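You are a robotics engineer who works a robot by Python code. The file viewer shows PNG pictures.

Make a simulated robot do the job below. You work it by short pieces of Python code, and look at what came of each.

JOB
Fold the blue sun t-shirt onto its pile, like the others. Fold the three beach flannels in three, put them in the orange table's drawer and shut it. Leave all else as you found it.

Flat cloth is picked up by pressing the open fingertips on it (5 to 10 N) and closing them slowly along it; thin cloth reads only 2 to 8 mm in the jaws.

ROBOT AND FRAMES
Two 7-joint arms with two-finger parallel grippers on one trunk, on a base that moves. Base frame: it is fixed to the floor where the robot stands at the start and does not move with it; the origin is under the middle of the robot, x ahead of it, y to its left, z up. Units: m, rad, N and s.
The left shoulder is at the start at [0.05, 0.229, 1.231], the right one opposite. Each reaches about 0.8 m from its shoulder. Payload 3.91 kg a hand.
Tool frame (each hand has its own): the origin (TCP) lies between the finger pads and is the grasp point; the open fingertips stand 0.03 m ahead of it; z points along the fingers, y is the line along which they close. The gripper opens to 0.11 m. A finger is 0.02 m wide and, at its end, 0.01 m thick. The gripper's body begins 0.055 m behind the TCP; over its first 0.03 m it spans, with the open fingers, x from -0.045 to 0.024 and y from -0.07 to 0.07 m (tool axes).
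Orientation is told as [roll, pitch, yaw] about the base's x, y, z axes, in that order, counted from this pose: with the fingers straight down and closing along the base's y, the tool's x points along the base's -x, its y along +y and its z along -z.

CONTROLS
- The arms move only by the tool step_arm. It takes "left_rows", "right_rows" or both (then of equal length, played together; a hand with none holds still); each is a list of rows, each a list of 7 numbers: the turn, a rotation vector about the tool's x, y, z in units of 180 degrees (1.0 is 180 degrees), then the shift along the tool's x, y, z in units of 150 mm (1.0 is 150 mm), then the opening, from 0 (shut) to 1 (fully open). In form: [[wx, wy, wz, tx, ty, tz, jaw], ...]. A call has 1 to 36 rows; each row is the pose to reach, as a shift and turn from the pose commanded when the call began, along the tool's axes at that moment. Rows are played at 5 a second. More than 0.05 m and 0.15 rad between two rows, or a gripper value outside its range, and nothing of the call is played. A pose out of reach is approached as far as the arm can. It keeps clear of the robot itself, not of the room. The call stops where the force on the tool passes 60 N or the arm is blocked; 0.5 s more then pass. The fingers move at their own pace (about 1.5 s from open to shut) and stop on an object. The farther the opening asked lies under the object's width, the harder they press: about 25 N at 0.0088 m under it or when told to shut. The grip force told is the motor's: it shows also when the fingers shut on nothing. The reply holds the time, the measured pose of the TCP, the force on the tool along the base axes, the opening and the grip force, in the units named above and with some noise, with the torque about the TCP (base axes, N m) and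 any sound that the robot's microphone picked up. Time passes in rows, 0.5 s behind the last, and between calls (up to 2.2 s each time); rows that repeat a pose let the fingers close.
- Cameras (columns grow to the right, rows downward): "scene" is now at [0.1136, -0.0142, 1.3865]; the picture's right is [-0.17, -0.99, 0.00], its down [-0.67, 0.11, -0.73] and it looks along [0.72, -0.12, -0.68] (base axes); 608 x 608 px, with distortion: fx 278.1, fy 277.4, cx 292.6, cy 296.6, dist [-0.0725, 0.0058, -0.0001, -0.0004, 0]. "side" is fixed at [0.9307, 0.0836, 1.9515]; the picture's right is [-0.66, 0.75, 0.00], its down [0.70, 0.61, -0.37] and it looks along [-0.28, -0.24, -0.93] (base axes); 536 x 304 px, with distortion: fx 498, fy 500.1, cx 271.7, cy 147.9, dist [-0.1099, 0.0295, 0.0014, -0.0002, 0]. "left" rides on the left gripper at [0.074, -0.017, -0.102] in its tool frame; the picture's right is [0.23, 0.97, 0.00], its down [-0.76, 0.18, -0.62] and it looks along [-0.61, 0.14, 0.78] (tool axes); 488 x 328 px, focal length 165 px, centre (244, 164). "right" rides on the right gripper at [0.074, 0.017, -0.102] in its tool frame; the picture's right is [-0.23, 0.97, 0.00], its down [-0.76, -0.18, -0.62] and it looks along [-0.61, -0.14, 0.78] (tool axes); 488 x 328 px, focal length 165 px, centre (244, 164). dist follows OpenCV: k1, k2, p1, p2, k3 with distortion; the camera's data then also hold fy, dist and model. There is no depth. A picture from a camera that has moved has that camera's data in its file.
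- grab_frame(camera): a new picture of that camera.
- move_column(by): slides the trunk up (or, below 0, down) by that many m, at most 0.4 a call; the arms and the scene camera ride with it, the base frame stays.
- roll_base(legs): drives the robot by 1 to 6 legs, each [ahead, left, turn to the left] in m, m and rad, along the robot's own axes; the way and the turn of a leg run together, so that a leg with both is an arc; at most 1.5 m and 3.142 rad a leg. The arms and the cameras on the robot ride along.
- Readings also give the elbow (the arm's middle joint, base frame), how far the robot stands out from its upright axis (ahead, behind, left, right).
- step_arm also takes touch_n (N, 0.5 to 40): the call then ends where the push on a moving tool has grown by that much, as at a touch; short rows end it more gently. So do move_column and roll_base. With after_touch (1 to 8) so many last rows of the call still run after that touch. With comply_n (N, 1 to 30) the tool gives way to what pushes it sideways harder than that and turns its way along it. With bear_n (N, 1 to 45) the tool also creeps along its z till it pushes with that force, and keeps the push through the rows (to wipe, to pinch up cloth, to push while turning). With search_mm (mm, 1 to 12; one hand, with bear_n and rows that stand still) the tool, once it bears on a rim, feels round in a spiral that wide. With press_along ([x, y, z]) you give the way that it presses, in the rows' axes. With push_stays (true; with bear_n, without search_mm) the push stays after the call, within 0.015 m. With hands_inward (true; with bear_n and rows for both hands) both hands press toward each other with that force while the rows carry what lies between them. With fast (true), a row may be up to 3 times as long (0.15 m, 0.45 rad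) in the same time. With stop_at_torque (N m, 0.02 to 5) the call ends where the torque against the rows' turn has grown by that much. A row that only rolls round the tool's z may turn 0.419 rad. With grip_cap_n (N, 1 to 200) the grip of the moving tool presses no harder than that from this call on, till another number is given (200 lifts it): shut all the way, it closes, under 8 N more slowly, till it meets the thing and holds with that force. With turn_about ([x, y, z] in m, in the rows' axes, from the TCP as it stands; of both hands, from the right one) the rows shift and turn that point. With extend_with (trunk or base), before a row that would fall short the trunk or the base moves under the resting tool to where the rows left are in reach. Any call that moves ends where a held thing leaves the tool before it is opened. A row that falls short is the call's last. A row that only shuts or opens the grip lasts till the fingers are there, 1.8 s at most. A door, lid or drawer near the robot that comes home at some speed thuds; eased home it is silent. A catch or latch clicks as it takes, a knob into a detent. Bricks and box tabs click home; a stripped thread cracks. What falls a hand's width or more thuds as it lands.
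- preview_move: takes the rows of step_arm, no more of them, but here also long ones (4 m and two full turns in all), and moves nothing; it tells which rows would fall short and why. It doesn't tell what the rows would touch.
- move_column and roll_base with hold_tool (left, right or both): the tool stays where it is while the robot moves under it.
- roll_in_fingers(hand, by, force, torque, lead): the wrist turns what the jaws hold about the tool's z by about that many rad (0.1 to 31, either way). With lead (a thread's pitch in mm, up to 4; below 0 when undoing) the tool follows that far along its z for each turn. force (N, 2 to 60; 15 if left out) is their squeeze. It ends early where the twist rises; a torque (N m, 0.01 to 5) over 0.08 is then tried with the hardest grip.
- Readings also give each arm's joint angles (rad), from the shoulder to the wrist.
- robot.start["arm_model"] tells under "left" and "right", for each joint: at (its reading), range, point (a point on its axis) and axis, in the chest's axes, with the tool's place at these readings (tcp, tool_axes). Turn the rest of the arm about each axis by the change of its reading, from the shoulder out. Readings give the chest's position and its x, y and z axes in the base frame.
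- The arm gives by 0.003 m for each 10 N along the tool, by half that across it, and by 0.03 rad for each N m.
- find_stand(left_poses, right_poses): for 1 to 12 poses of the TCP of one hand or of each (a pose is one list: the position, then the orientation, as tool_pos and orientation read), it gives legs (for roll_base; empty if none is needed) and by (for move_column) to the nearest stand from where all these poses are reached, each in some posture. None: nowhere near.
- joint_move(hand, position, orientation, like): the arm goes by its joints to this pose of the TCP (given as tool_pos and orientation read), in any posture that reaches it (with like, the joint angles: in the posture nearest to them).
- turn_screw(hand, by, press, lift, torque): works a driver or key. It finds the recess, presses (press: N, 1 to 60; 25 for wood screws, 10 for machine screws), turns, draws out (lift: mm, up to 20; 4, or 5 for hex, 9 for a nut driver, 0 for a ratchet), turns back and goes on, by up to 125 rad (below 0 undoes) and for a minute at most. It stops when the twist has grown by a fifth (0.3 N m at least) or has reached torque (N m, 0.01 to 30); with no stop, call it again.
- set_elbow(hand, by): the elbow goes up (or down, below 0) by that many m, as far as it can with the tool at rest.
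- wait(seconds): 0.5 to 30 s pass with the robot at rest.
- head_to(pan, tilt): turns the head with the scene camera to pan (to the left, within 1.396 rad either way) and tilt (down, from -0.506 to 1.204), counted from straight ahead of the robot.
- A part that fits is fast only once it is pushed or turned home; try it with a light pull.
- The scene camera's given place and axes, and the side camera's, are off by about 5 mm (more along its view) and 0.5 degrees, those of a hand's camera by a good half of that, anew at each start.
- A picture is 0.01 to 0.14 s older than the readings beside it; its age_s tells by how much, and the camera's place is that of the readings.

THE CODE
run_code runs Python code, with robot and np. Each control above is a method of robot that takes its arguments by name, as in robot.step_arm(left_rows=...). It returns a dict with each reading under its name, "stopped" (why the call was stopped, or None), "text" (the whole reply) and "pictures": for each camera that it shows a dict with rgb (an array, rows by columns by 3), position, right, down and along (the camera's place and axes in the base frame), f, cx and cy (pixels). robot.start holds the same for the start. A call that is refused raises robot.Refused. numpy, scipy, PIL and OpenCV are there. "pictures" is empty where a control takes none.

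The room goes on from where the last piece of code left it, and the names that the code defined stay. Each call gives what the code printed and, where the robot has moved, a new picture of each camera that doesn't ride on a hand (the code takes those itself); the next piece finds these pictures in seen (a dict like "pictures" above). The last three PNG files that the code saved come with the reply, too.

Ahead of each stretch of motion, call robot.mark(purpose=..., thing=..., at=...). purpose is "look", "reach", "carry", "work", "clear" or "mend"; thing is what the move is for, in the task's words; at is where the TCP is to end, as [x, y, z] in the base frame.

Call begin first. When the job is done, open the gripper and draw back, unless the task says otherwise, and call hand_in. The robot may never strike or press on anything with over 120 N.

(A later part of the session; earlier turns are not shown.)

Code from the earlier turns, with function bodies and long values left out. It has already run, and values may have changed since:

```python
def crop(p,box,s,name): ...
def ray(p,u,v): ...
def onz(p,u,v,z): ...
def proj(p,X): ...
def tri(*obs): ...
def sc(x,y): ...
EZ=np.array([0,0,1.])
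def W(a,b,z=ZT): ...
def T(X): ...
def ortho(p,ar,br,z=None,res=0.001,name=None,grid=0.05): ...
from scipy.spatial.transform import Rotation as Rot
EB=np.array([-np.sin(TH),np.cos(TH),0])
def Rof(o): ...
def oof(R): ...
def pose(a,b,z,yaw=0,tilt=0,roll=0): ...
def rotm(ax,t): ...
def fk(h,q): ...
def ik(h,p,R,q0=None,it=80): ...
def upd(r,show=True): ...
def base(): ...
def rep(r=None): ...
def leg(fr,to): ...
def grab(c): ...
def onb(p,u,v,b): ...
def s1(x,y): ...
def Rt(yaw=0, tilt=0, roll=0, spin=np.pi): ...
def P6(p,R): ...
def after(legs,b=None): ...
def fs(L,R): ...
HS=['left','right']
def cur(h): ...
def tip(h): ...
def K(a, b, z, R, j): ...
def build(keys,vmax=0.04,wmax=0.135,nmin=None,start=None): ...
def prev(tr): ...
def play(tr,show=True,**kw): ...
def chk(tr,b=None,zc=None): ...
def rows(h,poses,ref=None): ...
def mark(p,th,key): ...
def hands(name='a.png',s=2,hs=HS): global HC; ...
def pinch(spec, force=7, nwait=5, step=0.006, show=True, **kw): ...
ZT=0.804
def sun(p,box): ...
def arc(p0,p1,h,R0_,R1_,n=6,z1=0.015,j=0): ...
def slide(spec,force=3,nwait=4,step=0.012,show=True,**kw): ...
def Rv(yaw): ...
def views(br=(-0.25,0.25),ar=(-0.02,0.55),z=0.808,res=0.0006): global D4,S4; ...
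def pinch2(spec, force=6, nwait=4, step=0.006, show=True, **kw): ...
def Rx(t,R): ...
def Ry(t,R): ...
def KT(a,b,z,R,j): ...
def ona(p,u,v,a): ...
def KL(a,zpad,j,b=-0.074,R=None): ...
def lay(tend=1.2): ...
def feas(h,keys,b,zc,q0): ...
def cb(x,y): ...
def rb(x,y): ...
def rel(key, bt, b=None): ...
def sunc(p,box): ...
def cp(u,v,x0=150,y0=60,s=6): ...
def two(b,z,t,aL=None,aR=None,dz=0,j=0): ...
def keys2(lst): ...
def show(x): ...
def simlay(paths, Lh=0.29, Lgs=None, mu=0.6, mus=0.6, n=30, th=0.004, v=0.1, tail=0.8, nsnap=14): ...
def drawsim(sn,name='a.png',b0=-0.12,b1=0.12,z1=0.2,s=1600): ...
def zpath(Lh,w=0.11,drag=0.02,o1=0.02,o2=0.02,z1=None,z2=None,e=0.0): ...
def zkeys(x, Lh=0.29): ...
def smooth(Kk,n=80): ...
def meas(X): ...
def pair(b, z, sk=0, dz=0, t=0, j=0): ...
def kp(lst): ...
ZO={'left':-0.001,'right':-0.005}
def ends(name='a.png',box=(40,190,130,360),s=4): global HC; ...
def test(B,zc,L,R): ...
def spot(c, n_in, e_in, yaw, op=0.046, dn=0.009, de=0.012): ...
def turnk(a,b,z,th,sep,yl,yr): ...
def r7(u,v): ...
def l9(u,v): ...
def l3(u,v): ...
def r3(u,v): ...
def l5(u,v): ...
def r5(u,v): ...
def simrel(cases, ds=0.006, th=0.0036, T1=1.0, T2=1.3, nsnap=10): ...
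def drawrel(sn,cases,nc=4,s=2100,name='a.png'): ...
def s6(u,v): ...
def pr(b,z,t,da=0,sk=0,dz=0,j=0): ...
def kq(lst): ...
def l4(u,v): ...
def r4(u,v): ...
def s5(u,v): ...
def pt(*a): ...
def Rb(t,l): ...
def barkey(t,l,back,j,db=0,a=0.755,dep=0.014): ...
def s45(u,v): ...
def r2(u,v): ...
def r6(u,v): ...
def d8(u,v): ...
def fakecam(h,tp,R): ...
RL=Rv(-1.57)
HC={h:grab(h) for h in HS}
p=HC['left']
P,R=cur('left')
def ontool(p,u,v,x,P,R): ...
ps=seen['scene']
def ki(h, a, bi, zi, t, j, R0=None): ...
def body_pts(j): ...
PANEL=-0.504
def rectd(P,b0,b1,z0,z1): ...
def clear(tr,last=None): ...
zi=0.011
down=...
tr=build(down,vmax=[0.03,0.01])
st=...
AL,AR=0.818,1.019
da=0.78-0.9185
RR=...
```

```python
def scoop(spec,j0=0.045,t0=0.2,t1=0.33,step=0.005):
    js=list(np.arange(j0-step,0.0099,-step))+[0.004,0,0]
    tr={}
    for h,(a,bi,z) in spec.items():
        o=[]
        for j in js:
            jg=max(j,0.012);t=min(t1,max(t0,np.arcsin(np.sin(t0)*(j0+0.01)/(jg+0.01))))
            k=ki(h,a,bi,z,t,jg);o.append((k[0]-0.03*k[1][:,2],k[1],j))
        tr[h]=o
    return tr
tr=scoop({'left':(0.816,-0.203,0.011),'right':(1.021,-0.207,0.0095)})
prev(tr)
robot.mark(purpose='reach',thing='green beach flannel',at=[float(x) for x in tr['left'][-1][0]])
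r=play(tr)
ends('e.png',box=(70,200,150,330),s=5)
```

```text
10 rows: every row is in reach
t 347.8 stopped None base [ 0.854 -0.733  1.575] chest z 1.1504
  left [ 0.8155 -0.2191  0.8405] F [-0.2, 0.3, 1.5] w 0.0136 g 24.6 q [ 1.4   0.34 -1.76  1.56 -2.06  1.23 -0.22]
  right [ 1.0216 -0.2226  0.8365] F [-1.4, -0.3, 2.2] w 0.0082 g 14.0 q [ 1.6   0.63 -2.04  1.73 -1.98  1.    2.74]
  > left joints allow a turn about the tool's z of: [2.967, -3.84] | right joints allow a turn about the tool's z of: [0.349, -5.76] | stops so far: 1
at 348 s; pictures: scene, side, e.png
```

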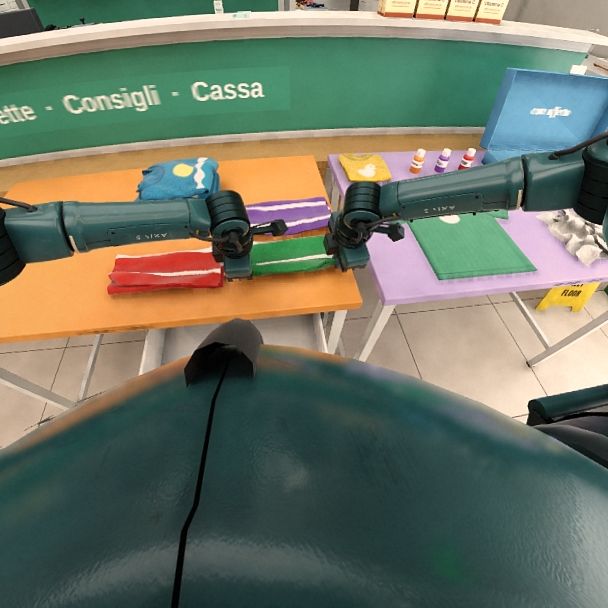

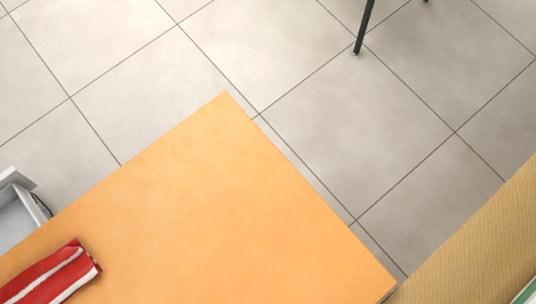

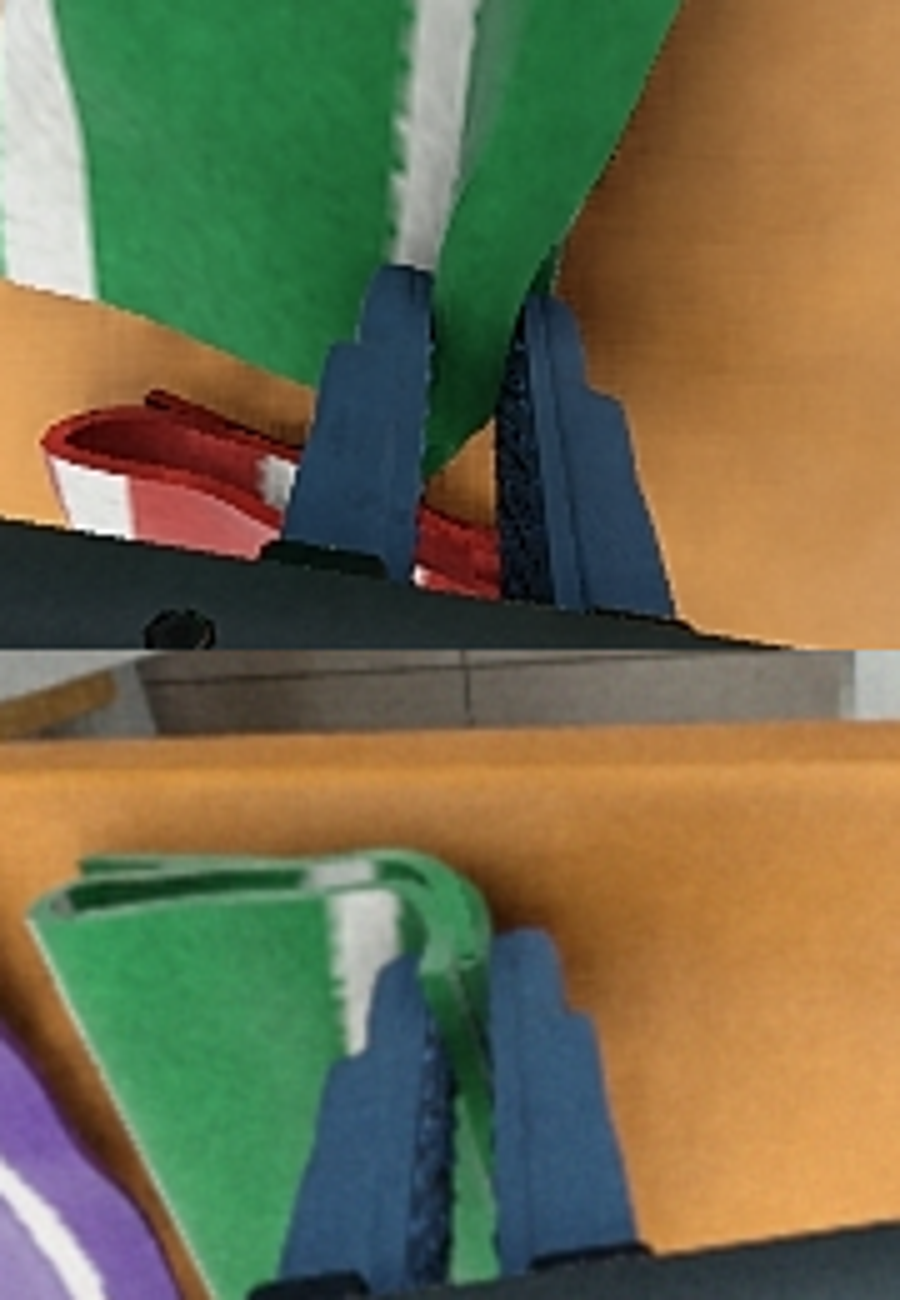

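```python
AL,AR=0.818,1.019
ks=kq([(-0.198,0.05,0.33,0,-0.003,0,0),(-0.205,0.11,0.3,0,-0.002,0,0),(-0.245,0.135,0.28,-0.04,0,0,0)])
tr=build(ks,vmax=0.02);prev(tr)
mark('carry','green beach flannel',ks['left'][-1])
r=play(tr)
hands('h.png',2)
crop(grab('scene'),(150,100,450,340),3,'s.png')
```

```text
11 rows: every row is in reach
t 351.1 stopped None base [ 0.854 -0.733  1.575] chest z 1.1497
  left [ 0.7788 -0.2539  0.9661] F [-0.2, 0.3, -0.3] w 0.0136 g 25.4 q [ 1.61  0.51 -1.62  1.83 -1.82  1.47 -0.23]
  right [ 0.9789 -0.2529  0.9613] F [-0.1, 0.0, -0.5] w 0.0075 g 12.2 q [ 1.84  0.6  -1.92  1.88 -1.69  1.24  2.75]
  > left joints allow a turn about the tool's z of: [2.793, -3.316] | right joints allow a turn about the tool's z of: [0.175, -5.76] | stops so far: 1
at 351 s; pictures: scene, side, h.png, s.png
```

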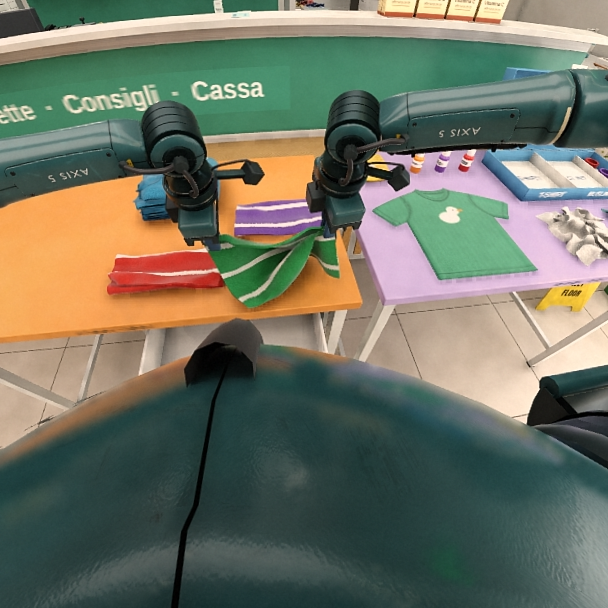

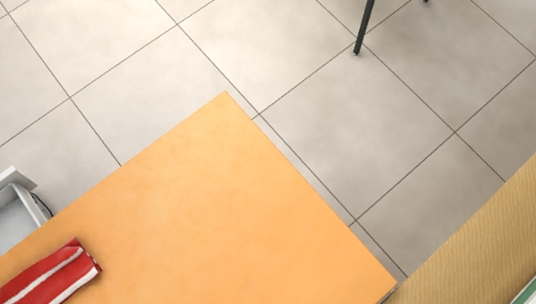

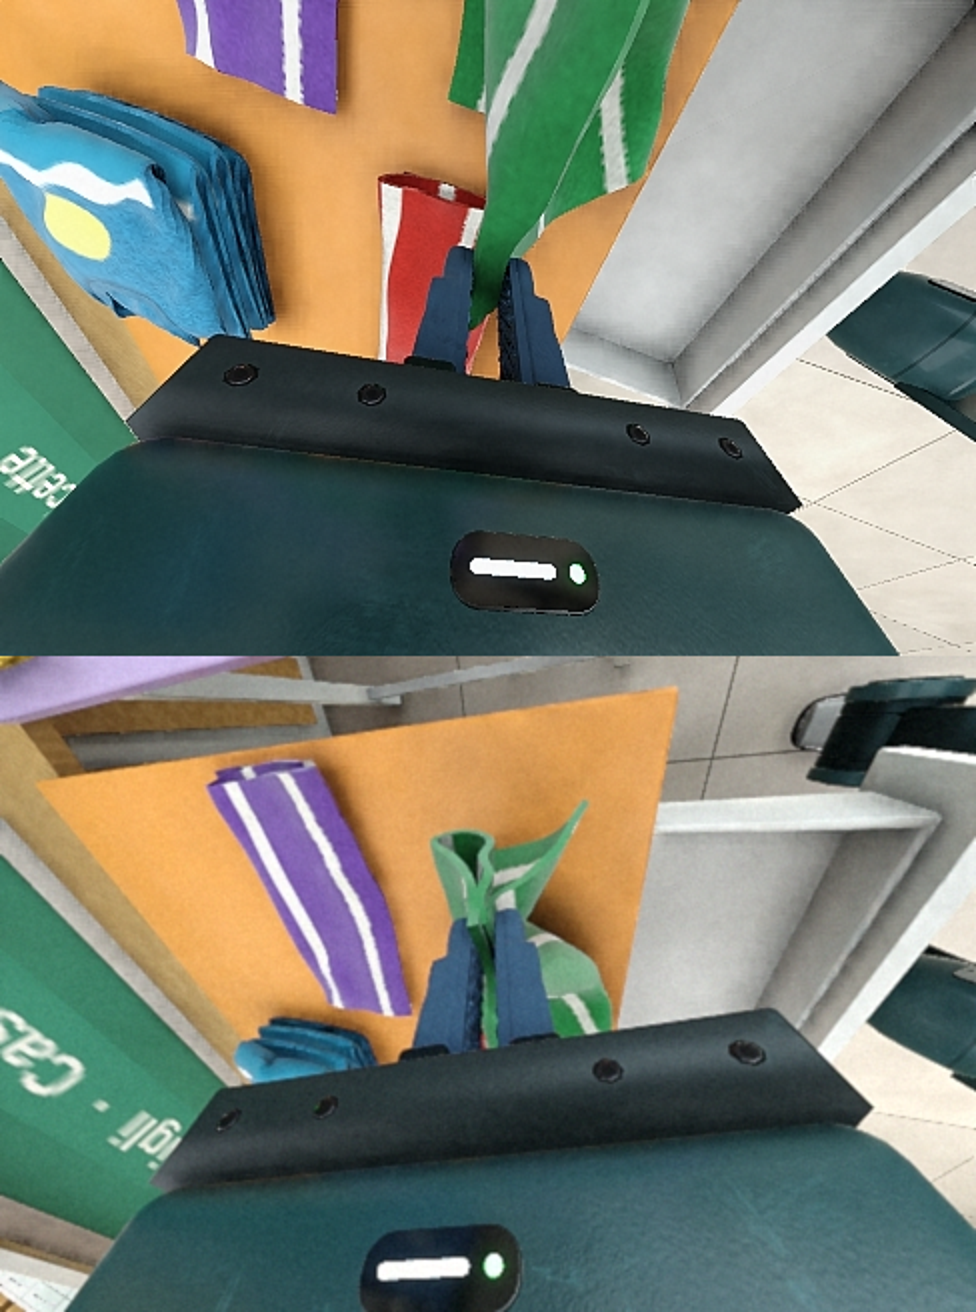

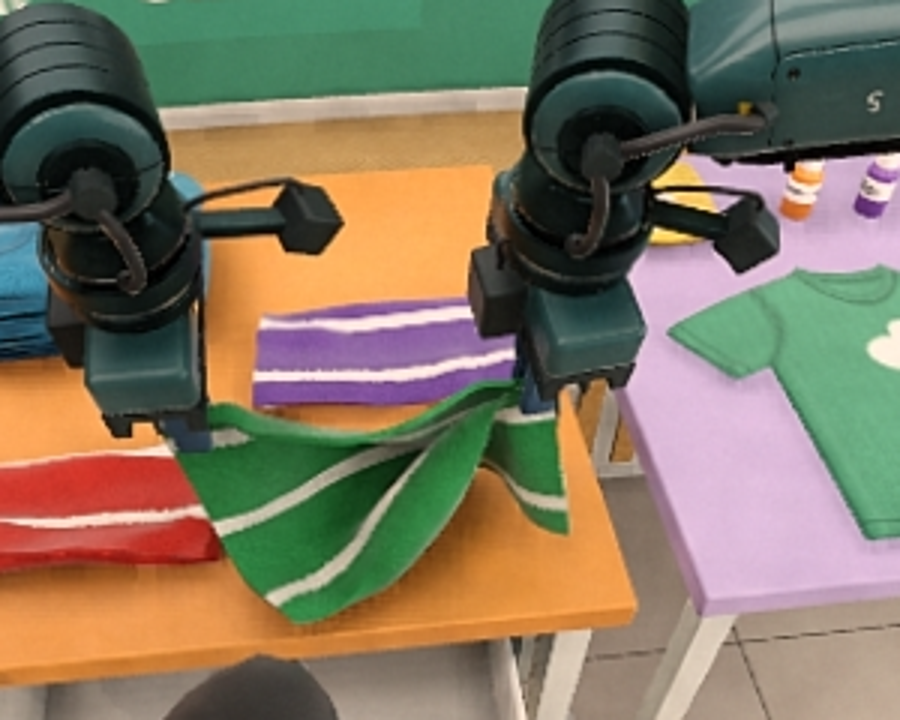

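```python
PS=grab('scene');HC={h:grab(h) for h in HS}
crop(PS,(190,210,360,320),6,'s.png')
crop(HC['left'],(190,0,370,190),5,'l.png')
crop(HC['right'],(180,50,340,210),6,'r.png')
```

```text
at 351 s; pictures: s.png, l.png, r.png
```

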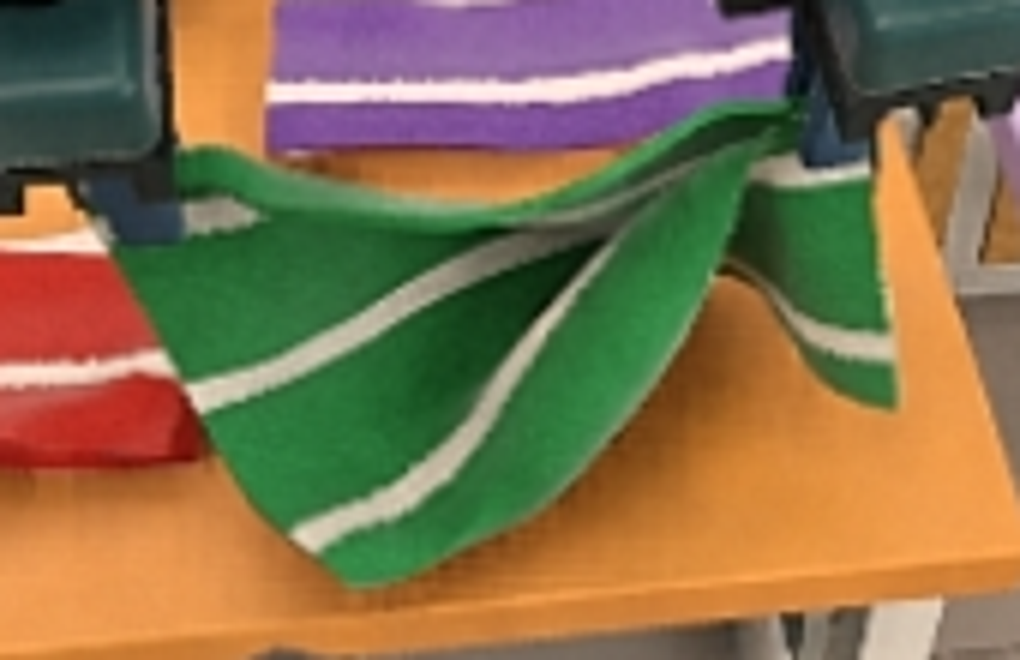

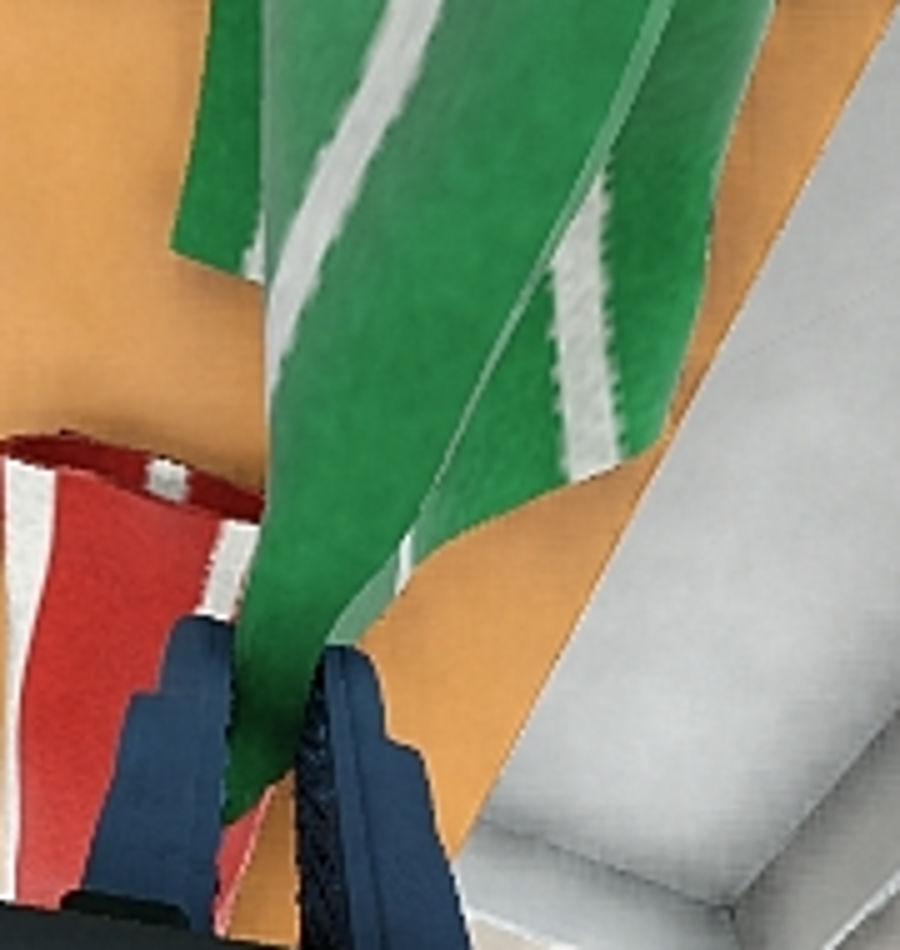

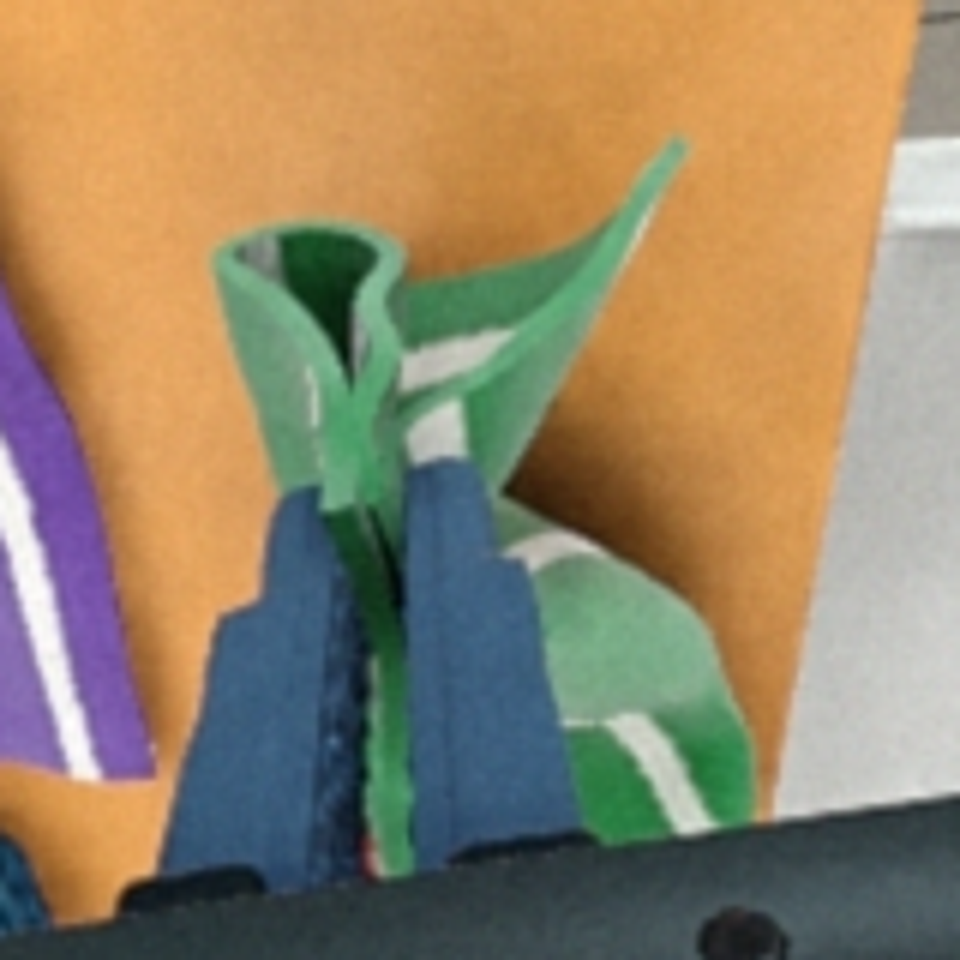

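```python
L=lambda x,y:(HC['left'],190+x/5,y/5);Rr=lambda x,y:(HC['right'],180+x/6,50+y/6);S=lambda x,y:(PS,190+x/6,210+y/6)
print('A left corner',T(onz(*L(172,250),ZT+0.002)).round(3))
print('fold1 left',pt(L(655,445),S(352,583)))
print('stripe3 left',pt(L(595,475),S(305,545)))
print('stripe2 left',pt(L(403,585),S(200,402)))
print('A right corner',pt(Rr(682,140),S(895,405)))
print('A right stripe',pt(Rr(640,220),S(890,348)))
print('loop right bottom', ona(*Rr(310,225),1.0).round(3),ona(*Rr(218,260),1.0).round(3),ona(*Rr(400,260),1.0).round(3))
print('A hem far',T(onz(*L(212,0),ZT+0.002)).round(3))
print(tip('left').round(3),tip('right').round(3))
print('red right end',T(onz(*L(5,440),ZT+0.012)).round(3),T(onz(*L(262,497),ZT+0.005)).round(3), T(onz(*S(205,460),ZT+0.005)).round(3))
```

```text
A left corner [ 0.827 -0.166  0.806]
fold1 left (array([ 0.8166, -0.308 ,  0.8166]), array([0.002, 0.002]))
stripe3 left (array([ 0.8044, -0.2961,  0.8241]), array([0.0044, 0.0044]))
stripe2 left (array([ 0.7738, -0.2587,  0.8589]), array([0.0034, 0.0034]))
A right corner (array([ 1.0098, -0.278 ,  0.8443]), array([0.0046, 0.0046]))
A right stripe (array([ 1.0041, -0.2736,  0.8704]), array([0.0033, 0.0033]))
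loop right bottom [ 1.    -0.202  0.837] [ 1.    -0.19   0.861] [ 1.    -0.231  0.865]
A hem far [ 0.878 -0.168  0.806]
[ 0.779 -0.246  0.937] [ 0.979 -0.245  0.932]
red right end [ 0.765 -0.123  0.816] [ 0.771 -0.207  0.809] [ 0.762 -0.242  0.809]
at 351 s; pictures: none, as the robot has not moved
```

```python
def k2(l,r,t,j=(0,0)):
    tl,tr_=(t,t) if np.isscalar(t) else t
    return (KT(l[0],l[1],l[2]+ZO['left'],Rx(tl,RL),j[0]),KT(r[0],r[1],r[2]+ZO['right'],Rx(tr_,RR),j[1]))
def kk(lst):
    ks=[k2(*x) for x in lst];return {'left':[k[0] for k in ks],'right':[k[1] for k in ks]}
ks=kk([((0.81,-0.195,0.135),(1.012,-0.205,0.133),0.24),((0.832,-0.128,0.118),(1.033,-0.165,0.122),0.2)])
tr=build(ks,vmax=0.018);chk(tr);prev(tr)
mark('mend','green beach flannel',ks['left'][-1])
r=play(tr)
def look3():
    global PS,HC
    PS=grab('scene');HC={h:grab(h) for h in HS}
    crop(PS,(200,190,380,310),5,'s.png')
    crop(HC['left'],(170,0,370,190),5,'l.png')
    crop(HC['right'],(180,40,380,210),5,'r.png')
look3()
```

```text
left err 0.0 at 8 wrist dist 0.424 0.552 
  qmin [ 1.56  0.11 -1.62  1.02 -1.81  1.42 -0.65] qmax [ 1.61  0.45 -1.6   1.74 -1.72  1.46 -0.27]
right err 0.0 at 0 wrist dist 0.4 0.476 
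  qmin [ 1.77  0.6  -1.92  1.49 -1.67  1.23  2.34] qmax [ 1.84  0.64 -1.91  1.84 -1.54  1.24  2.69]
9 rows: every row is in reach
t 353.6 stopped None base [ 0.854 -0.733  1.575] chest z 1.1497
  left [ 0.8324 -0.1344  0.95  ] F [-0.3, 0.1, -0.1] w 0.0136 g 25.2 q [ 1.56  0.13 -1.59  1.03 -1.73  1.42 -0.65]
  right [ 1.032  -0.1716  0.9505] F [-0.3, 0.1, -0.4] w 0.0075 g 11.5 q [ 1.76  0.59 -1.89  1.49 -1.56  1.24  2.35]
  > left joints allow a turn about the tool's z of: [2.269, -3.665] | right joints allow a turn about the tool's z of: [0.524, -5.236] | stops so far: 1
at 354 s; pictures: scene, side, s.png, l.png, r.png
```

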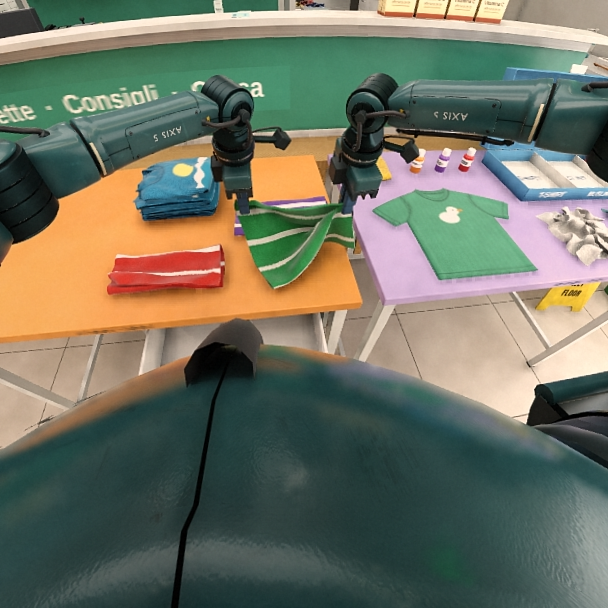

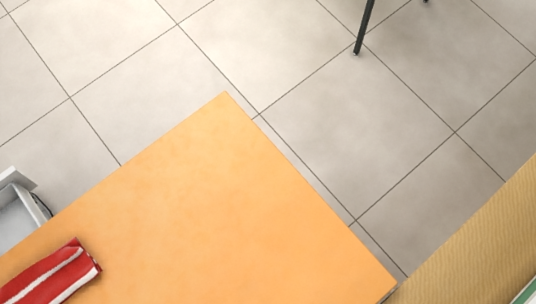

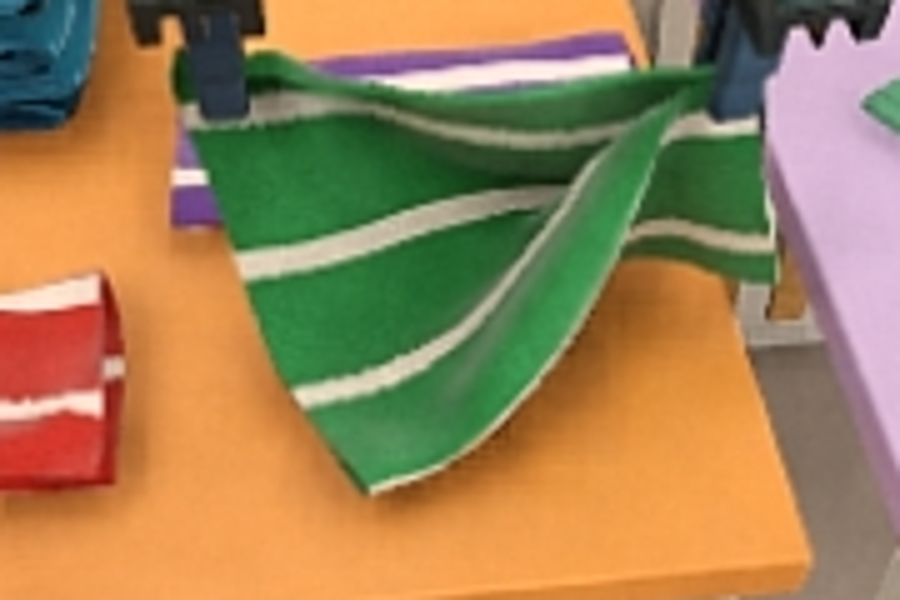

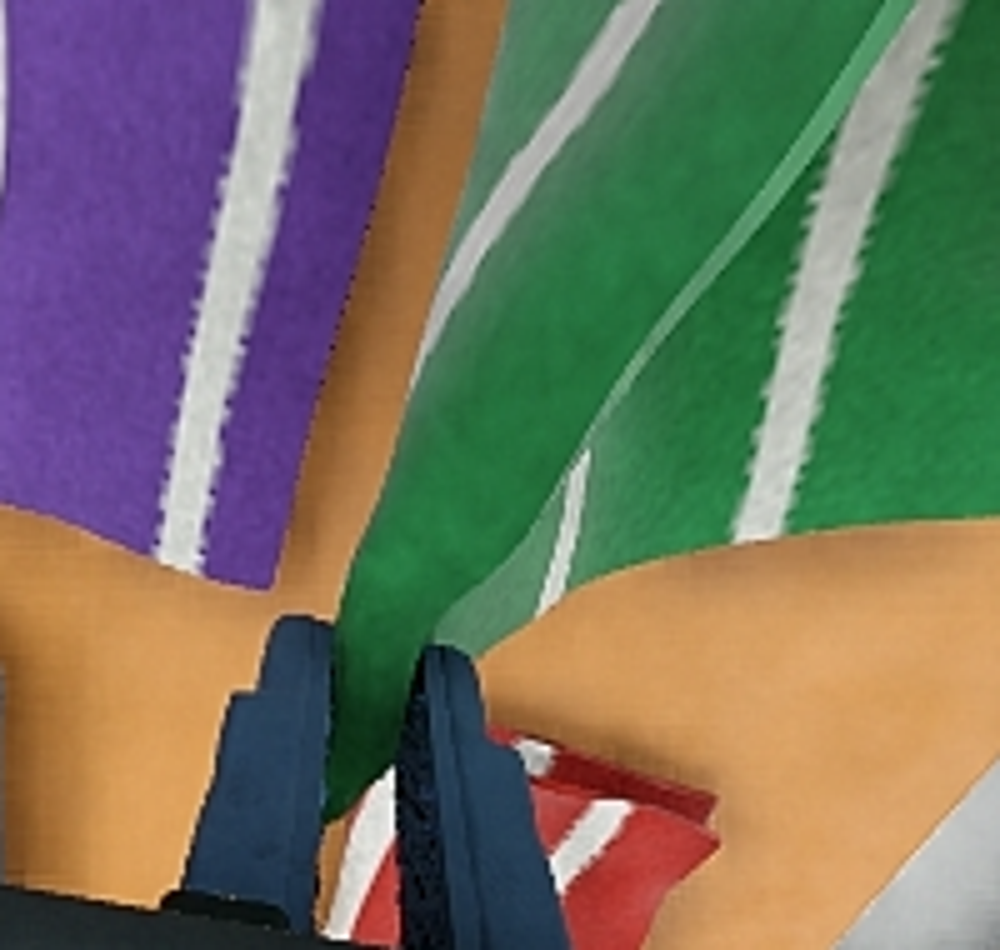

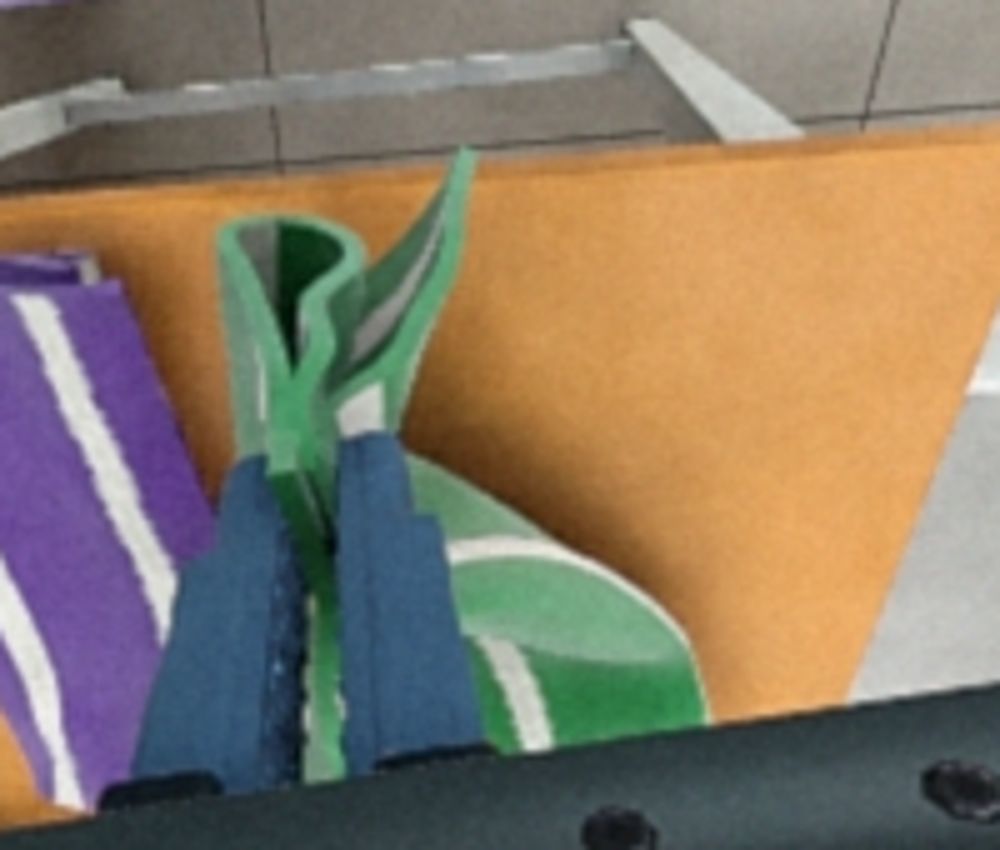

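```python
L=lambda x,y:(HC['left'],170+x/5,y/5);Rr=lambda x,y:(HC['right'],180+x/5,40+y/5);S=lambda x,y:(PS,200+x/5,190+y/5)
def mb(): pass
print('fold1 left',T(onz(*S(368,492),ZT+0.008)).round(3))
print('stripe3 left',[T(onz(*S(298,398),ZT+z)).round(3) for z in(0.015,0.025)])
print('stripe2 left',pt(L(758,540),S(240,265)))
print('A right corner',pt(Rr(467,150),S(778,283)))
print('loop right bottom', ona(*Rr(280,218),1.055).round(3),ona(*Rr(220,240),1.055).round(3),ona(*Rr(362,255),1.055).round(3))
print('purple right front',T(onz(*Rr(120,282),ZT+0.012)).round(3),T(onz(*Rr(215,510),ZT+0.012)).round(3))
crop(HC['left'],(200,0,488,190),3.5,'l.png')
```

```text
fold1 left [ 0.869 -0.262  0.812]
stripe3 left [array([ 0.842, -0.211,  0.819]), array([ 0.842, -0.22 ,  0.829])]
stripe2 left (array([ 0.8453, -0.1905,  0.8773]), array([0.0214, 0.0214]))
A right corner (array([ 1.0692, -0.1845,  0.8371]), array([0.0032, 0.0032]))
loop right bottom [ 1.055 -0.135  0.813] [ 1.055 -0.123  0.831] [ 1.055 -0.164  0.852]
purple right front [ 1.041 -0.085  0.816] [ 0.964 -0.099  0.816]
at 354 s; pictures: l.png
```

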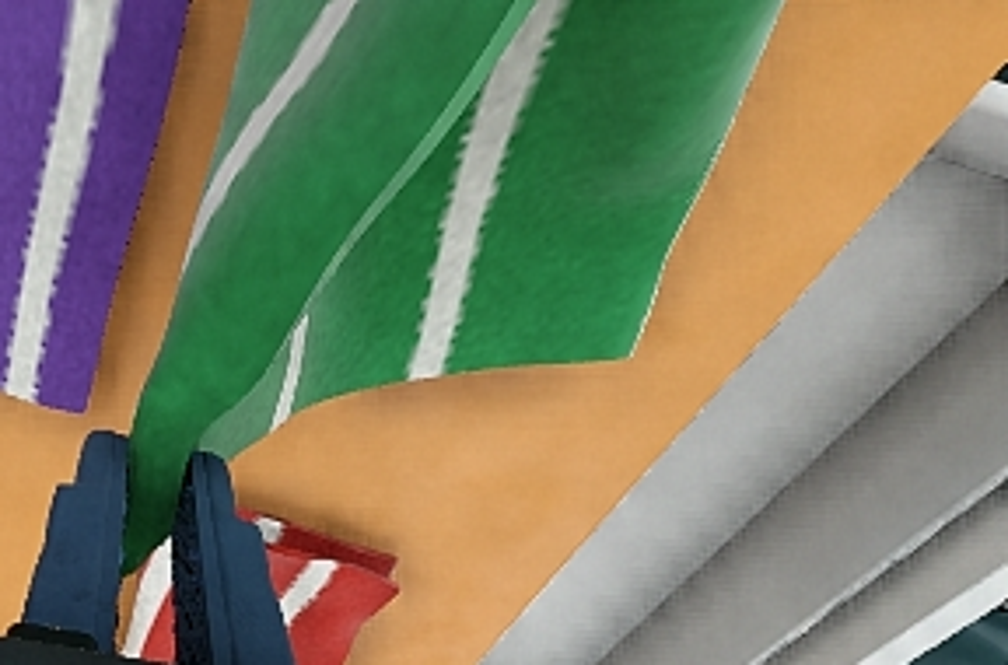

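```python
ks=kk([((0.826,-0.135,0.104),(1.026,-0.168,0.104),(0.3,0.42)),((0.822,-0.162,0.085),(1.022,-0.19,0.078),(0.36,0.5))])
tr=build(ks,vmax=0.012);chk(tr);prev(tr)
mark('mend','green beach flannel',ks['left'][-1])
r=play(tr)
def look3():
    global PS,HC
    PS=grab('scene');HC={h:grab(h) for h in HS}
    crop(PS,(200,190,380,310),5,'s.png')
    crop(HC['left'],(170,0,420,190),4,'l.png')
    crop(HC['right'],(150,40,350,210),5,'r.png')
L=lambda x,y:(HC['left'],170+x/4,y/4);Rr=lambda x,y:(HC['right'],150+x/5,40+y/5);S=lambda x,y:(PS,200+x/5,190+y/5)
look3()
```

```text
left err 0.0 at 1 wrist dist 0.489 0.539 
  qmin [ 1.52  0.16 -1.68  1.12 -1.94  1.3  -0.59] qmax [ 1.55  0.27 -1.61  1.42 -1.78  1.38 -0.36]
right err 0.0001 at 1 wrist dist 0.399 0.452 
  qmin [ 1.72  0.63 -2.01  1.61 -2.08  1.04  2.47] qmax [ 1.76  0.7  -1.93  1.85 -1.7   1.15  2.81]
6 rows: every row is in reach
t 356.3 stopped None base [ 0.854 -0.733  1.575] chest z 1.1501
  left [ 0.8225 -0.1725  0.9161] F [0.0, 0.5, -0.1] w 0.0136 g 24.8 q [ 1.53  0.29 -1.69  1.43 -1.93  1.29 -0.36]
  right [ 1.0228 -0.2044  0.9036] F [0.0, 0.4, -0.2] w 0.0075 g 11.7 q [ 1.72  0.69 -2.02  1.84 -2.08  1.04  2.82]
  > left joints allow a turn about the tool's z of: [2.618, -3.84] | right joints allow a turn about the tool's z of: [0.175, -5.934] | stops so far: 1
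at 356 s; pictures: scene, side, s.png, l.png, r.png
```

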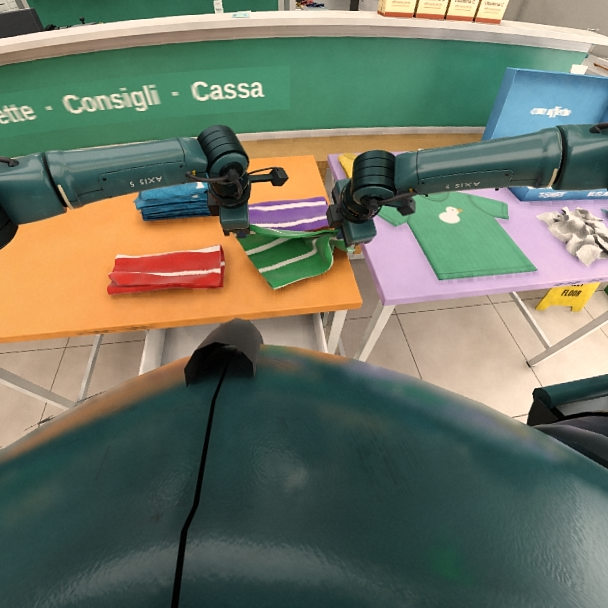

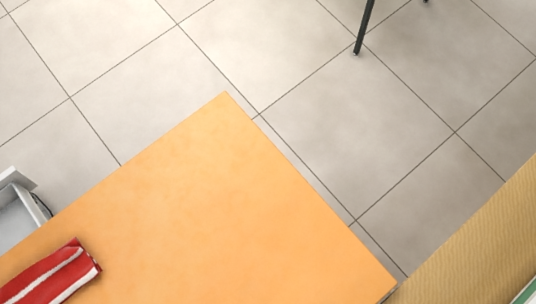

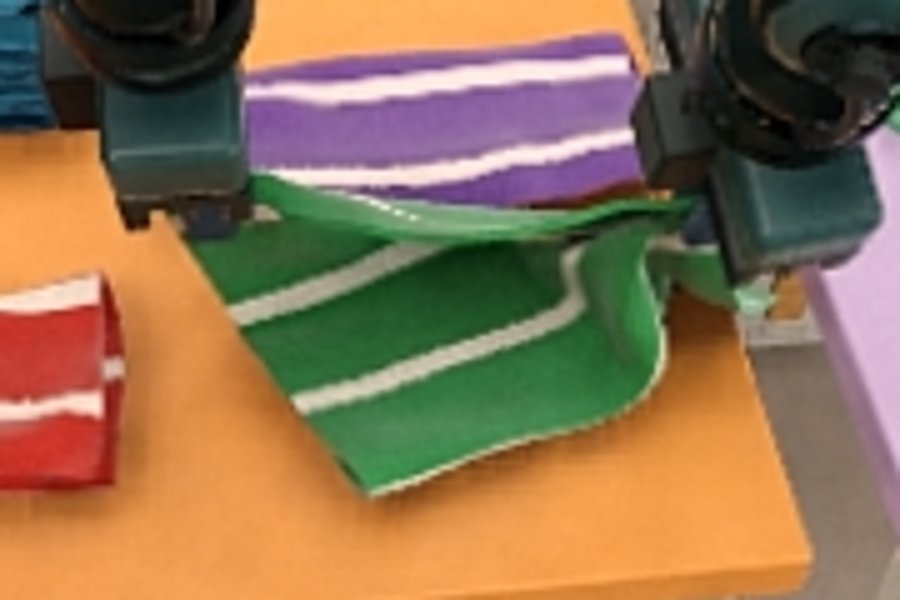

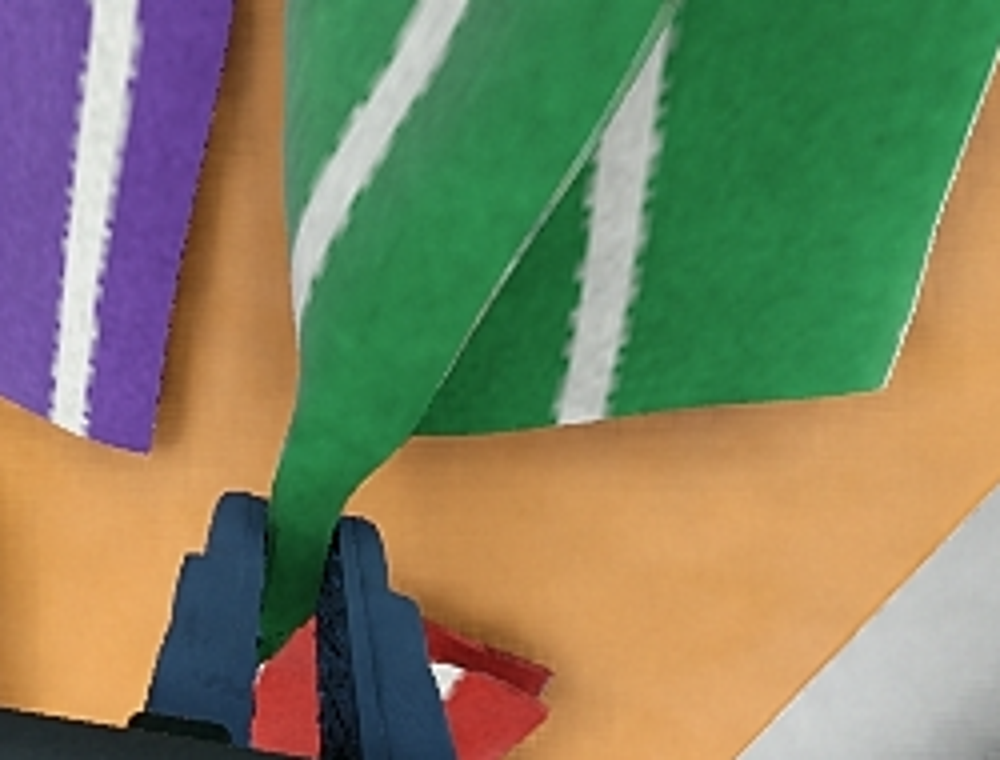

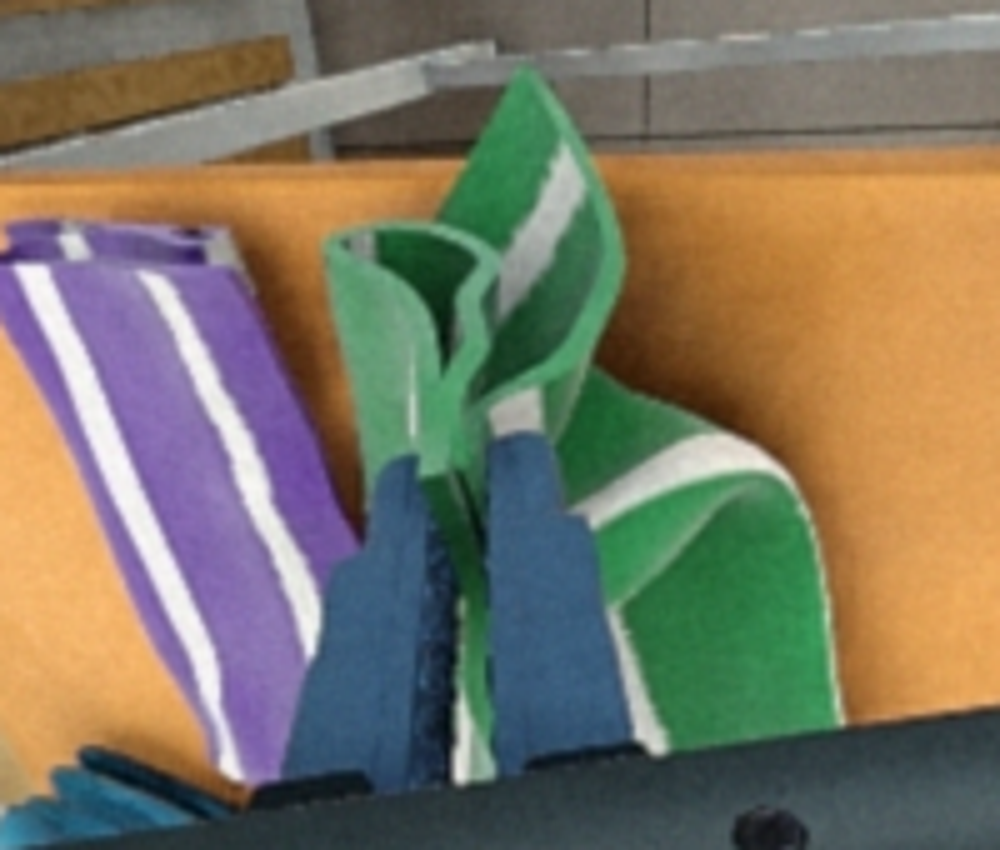

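```python
for uv in [(385,303),(370,265),(355,222),(438,279),(410,222),(373,209),(361,302)]:
    print(uv,T(onz(PS,*uv,ZT)).round(3))
print('fold1',[T(onz(*S(x,y),ZT+0.008)).round(3) for x,y in[(368,495),(500,455),(620,415)]])
print('fold1 L',[T(onz(*L(x,y),ZT+0.008)).round(3) for x,y in[(885,388),(940,215),(998,55)]])
print('B left edge',[T(onz(*L(x,y),ZT+0.01)).round(3) for x,y in[(580,423),(420,435)]])
print('A corner',pt(Rr(527,65),S(765,315)))
o=ortho(PS,(0.72,1.25),(-0.36,0.08),z=ZT+0.005,res=0.0006,name='o.png')
```

```text
(385, 303) [ 1.102 -0.323  0.804]
(370, 265) [ 1.1   -0.213  0.804]
(355, 222) [ 1.104 -0.057  0.804]
(438, 279) [ 1.246 -0.273  0.804]
(410, 222) [ 1.256 -0.072  0.804]
(373, 209) [ 1.17  -0.006  0.804]
(361, 302) [ 1.051 -0.314  0.804]
fold1 [array([ 0.869, -0.263,  0.812]), array([ 0.929, -0.248,  0.812]), array([ 0.985, -0.232,  0.812])]
fold1 L [array([ 0.88 , -0.274,  0.812]), array([ 0.913, -0.261,  0.812]), array([ 0.937, -0.253,  0.812])]
B left edge [array([ 0.852, -0.213,  0.814]), array([ 0.834, -0.172,  0.814])]
A corner (array([ 1.0768, -0.1619,  0.7911]), array([0.0036, 0.0036]))
at 356 s; pictures: o.png
```

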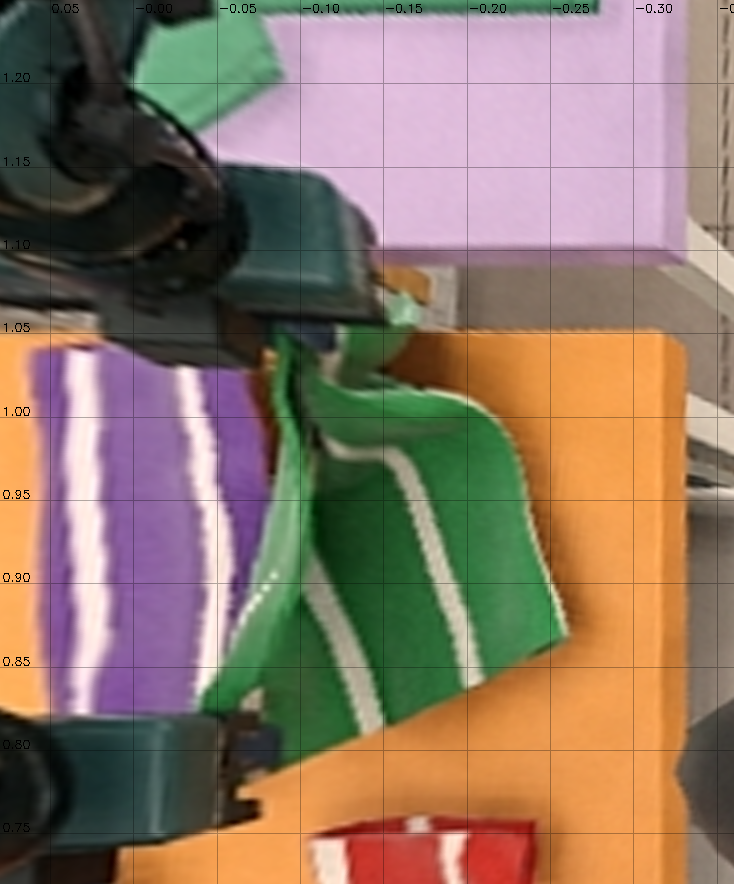

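```python
def Rg(phi,t,R0=None): return Rot.from_rotvec(EZ*phi).as_matrix()@Rx(t,Rv(-1.57) if R0 is None else R0)
PH=0.35;F=np.array([0.88,-0.274]);U=np.array([np.cos(PH),np.sin(PH)]);V=np.array([-np.sin(PH),np.cos(PH)])
def kl(u,v,z,phi,t,j=0):
    p=F+u*U+v*V;return KT(p[0],p[1],z+ZO['left'],Rg(phi,t),j)
def kr(a,b,z,t,j=0): return KT(a,b,z+ZO['right'],Rx(t,RR),j)
ks={'left':[kl(0.004,0.10,0.075,0.15,0.36),kl(0.016,0.062,0.05,0.28,0.34),kl(0.021,0.032,0.022,0.35,0.3)],
    'right':[kr(1.035,-0.197,0.084,0.48),kr(1.047,-0.207,0.084,0.45),kr(1.052,-0.212,0.082,0.42)]}
tr=build(ks,vmax=0.014);chk(tr);prev(tr)
mark('mend','green beach flannel',ks['left'][-1])
r=play(tr)
look3()
```

```text
left err 0.0002 at 9 wrist dist 0.491 0.494 
  qmin [ 1.41  0.05 -1.74  1.39 -2.    1.31 -0.28] qmax [ 1.53  0.24 -1.7   1.41 -1.94  1.42  0.2 ]
right err 0.0001 at 1 wrist dist 0.387 0.397 
  qmin [ 1.73  0.71 -2.03  1.86 -2.06  1.04  2.71] qmax [ 1.76  0.79 -2.02  1.9  -1.97  1.05  2.8 ]
10 rows: every row is in reach
t 358.9 stopped None base [ 0.854 -0.733  1.575] chest z 1.1502
  left [ 0.8913 -0.2452  0.8534] F [-0.3, 0.6, 0.0] w 0.0136 g 24.3 q [ 1.41  0.07 -1.74  1.41 -2.01  1.42  0.21]
  right [ 1.0521 -0.224   0.908 ] F [-0.1, 0.4, -0.4] w 0.0075 g 11.8 q [ 1.74  0.78 -2.02  1.9  -1.99  1.06  2.72]
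  > left joints allow a turn about the tool's z of: [3.142, -3.316] | right joints allow a turn about the tool's z of: [0.349, -5.76] | stops so far: 1
at 359 s; pictures: scene, side, s.png, l.png, r.png
```

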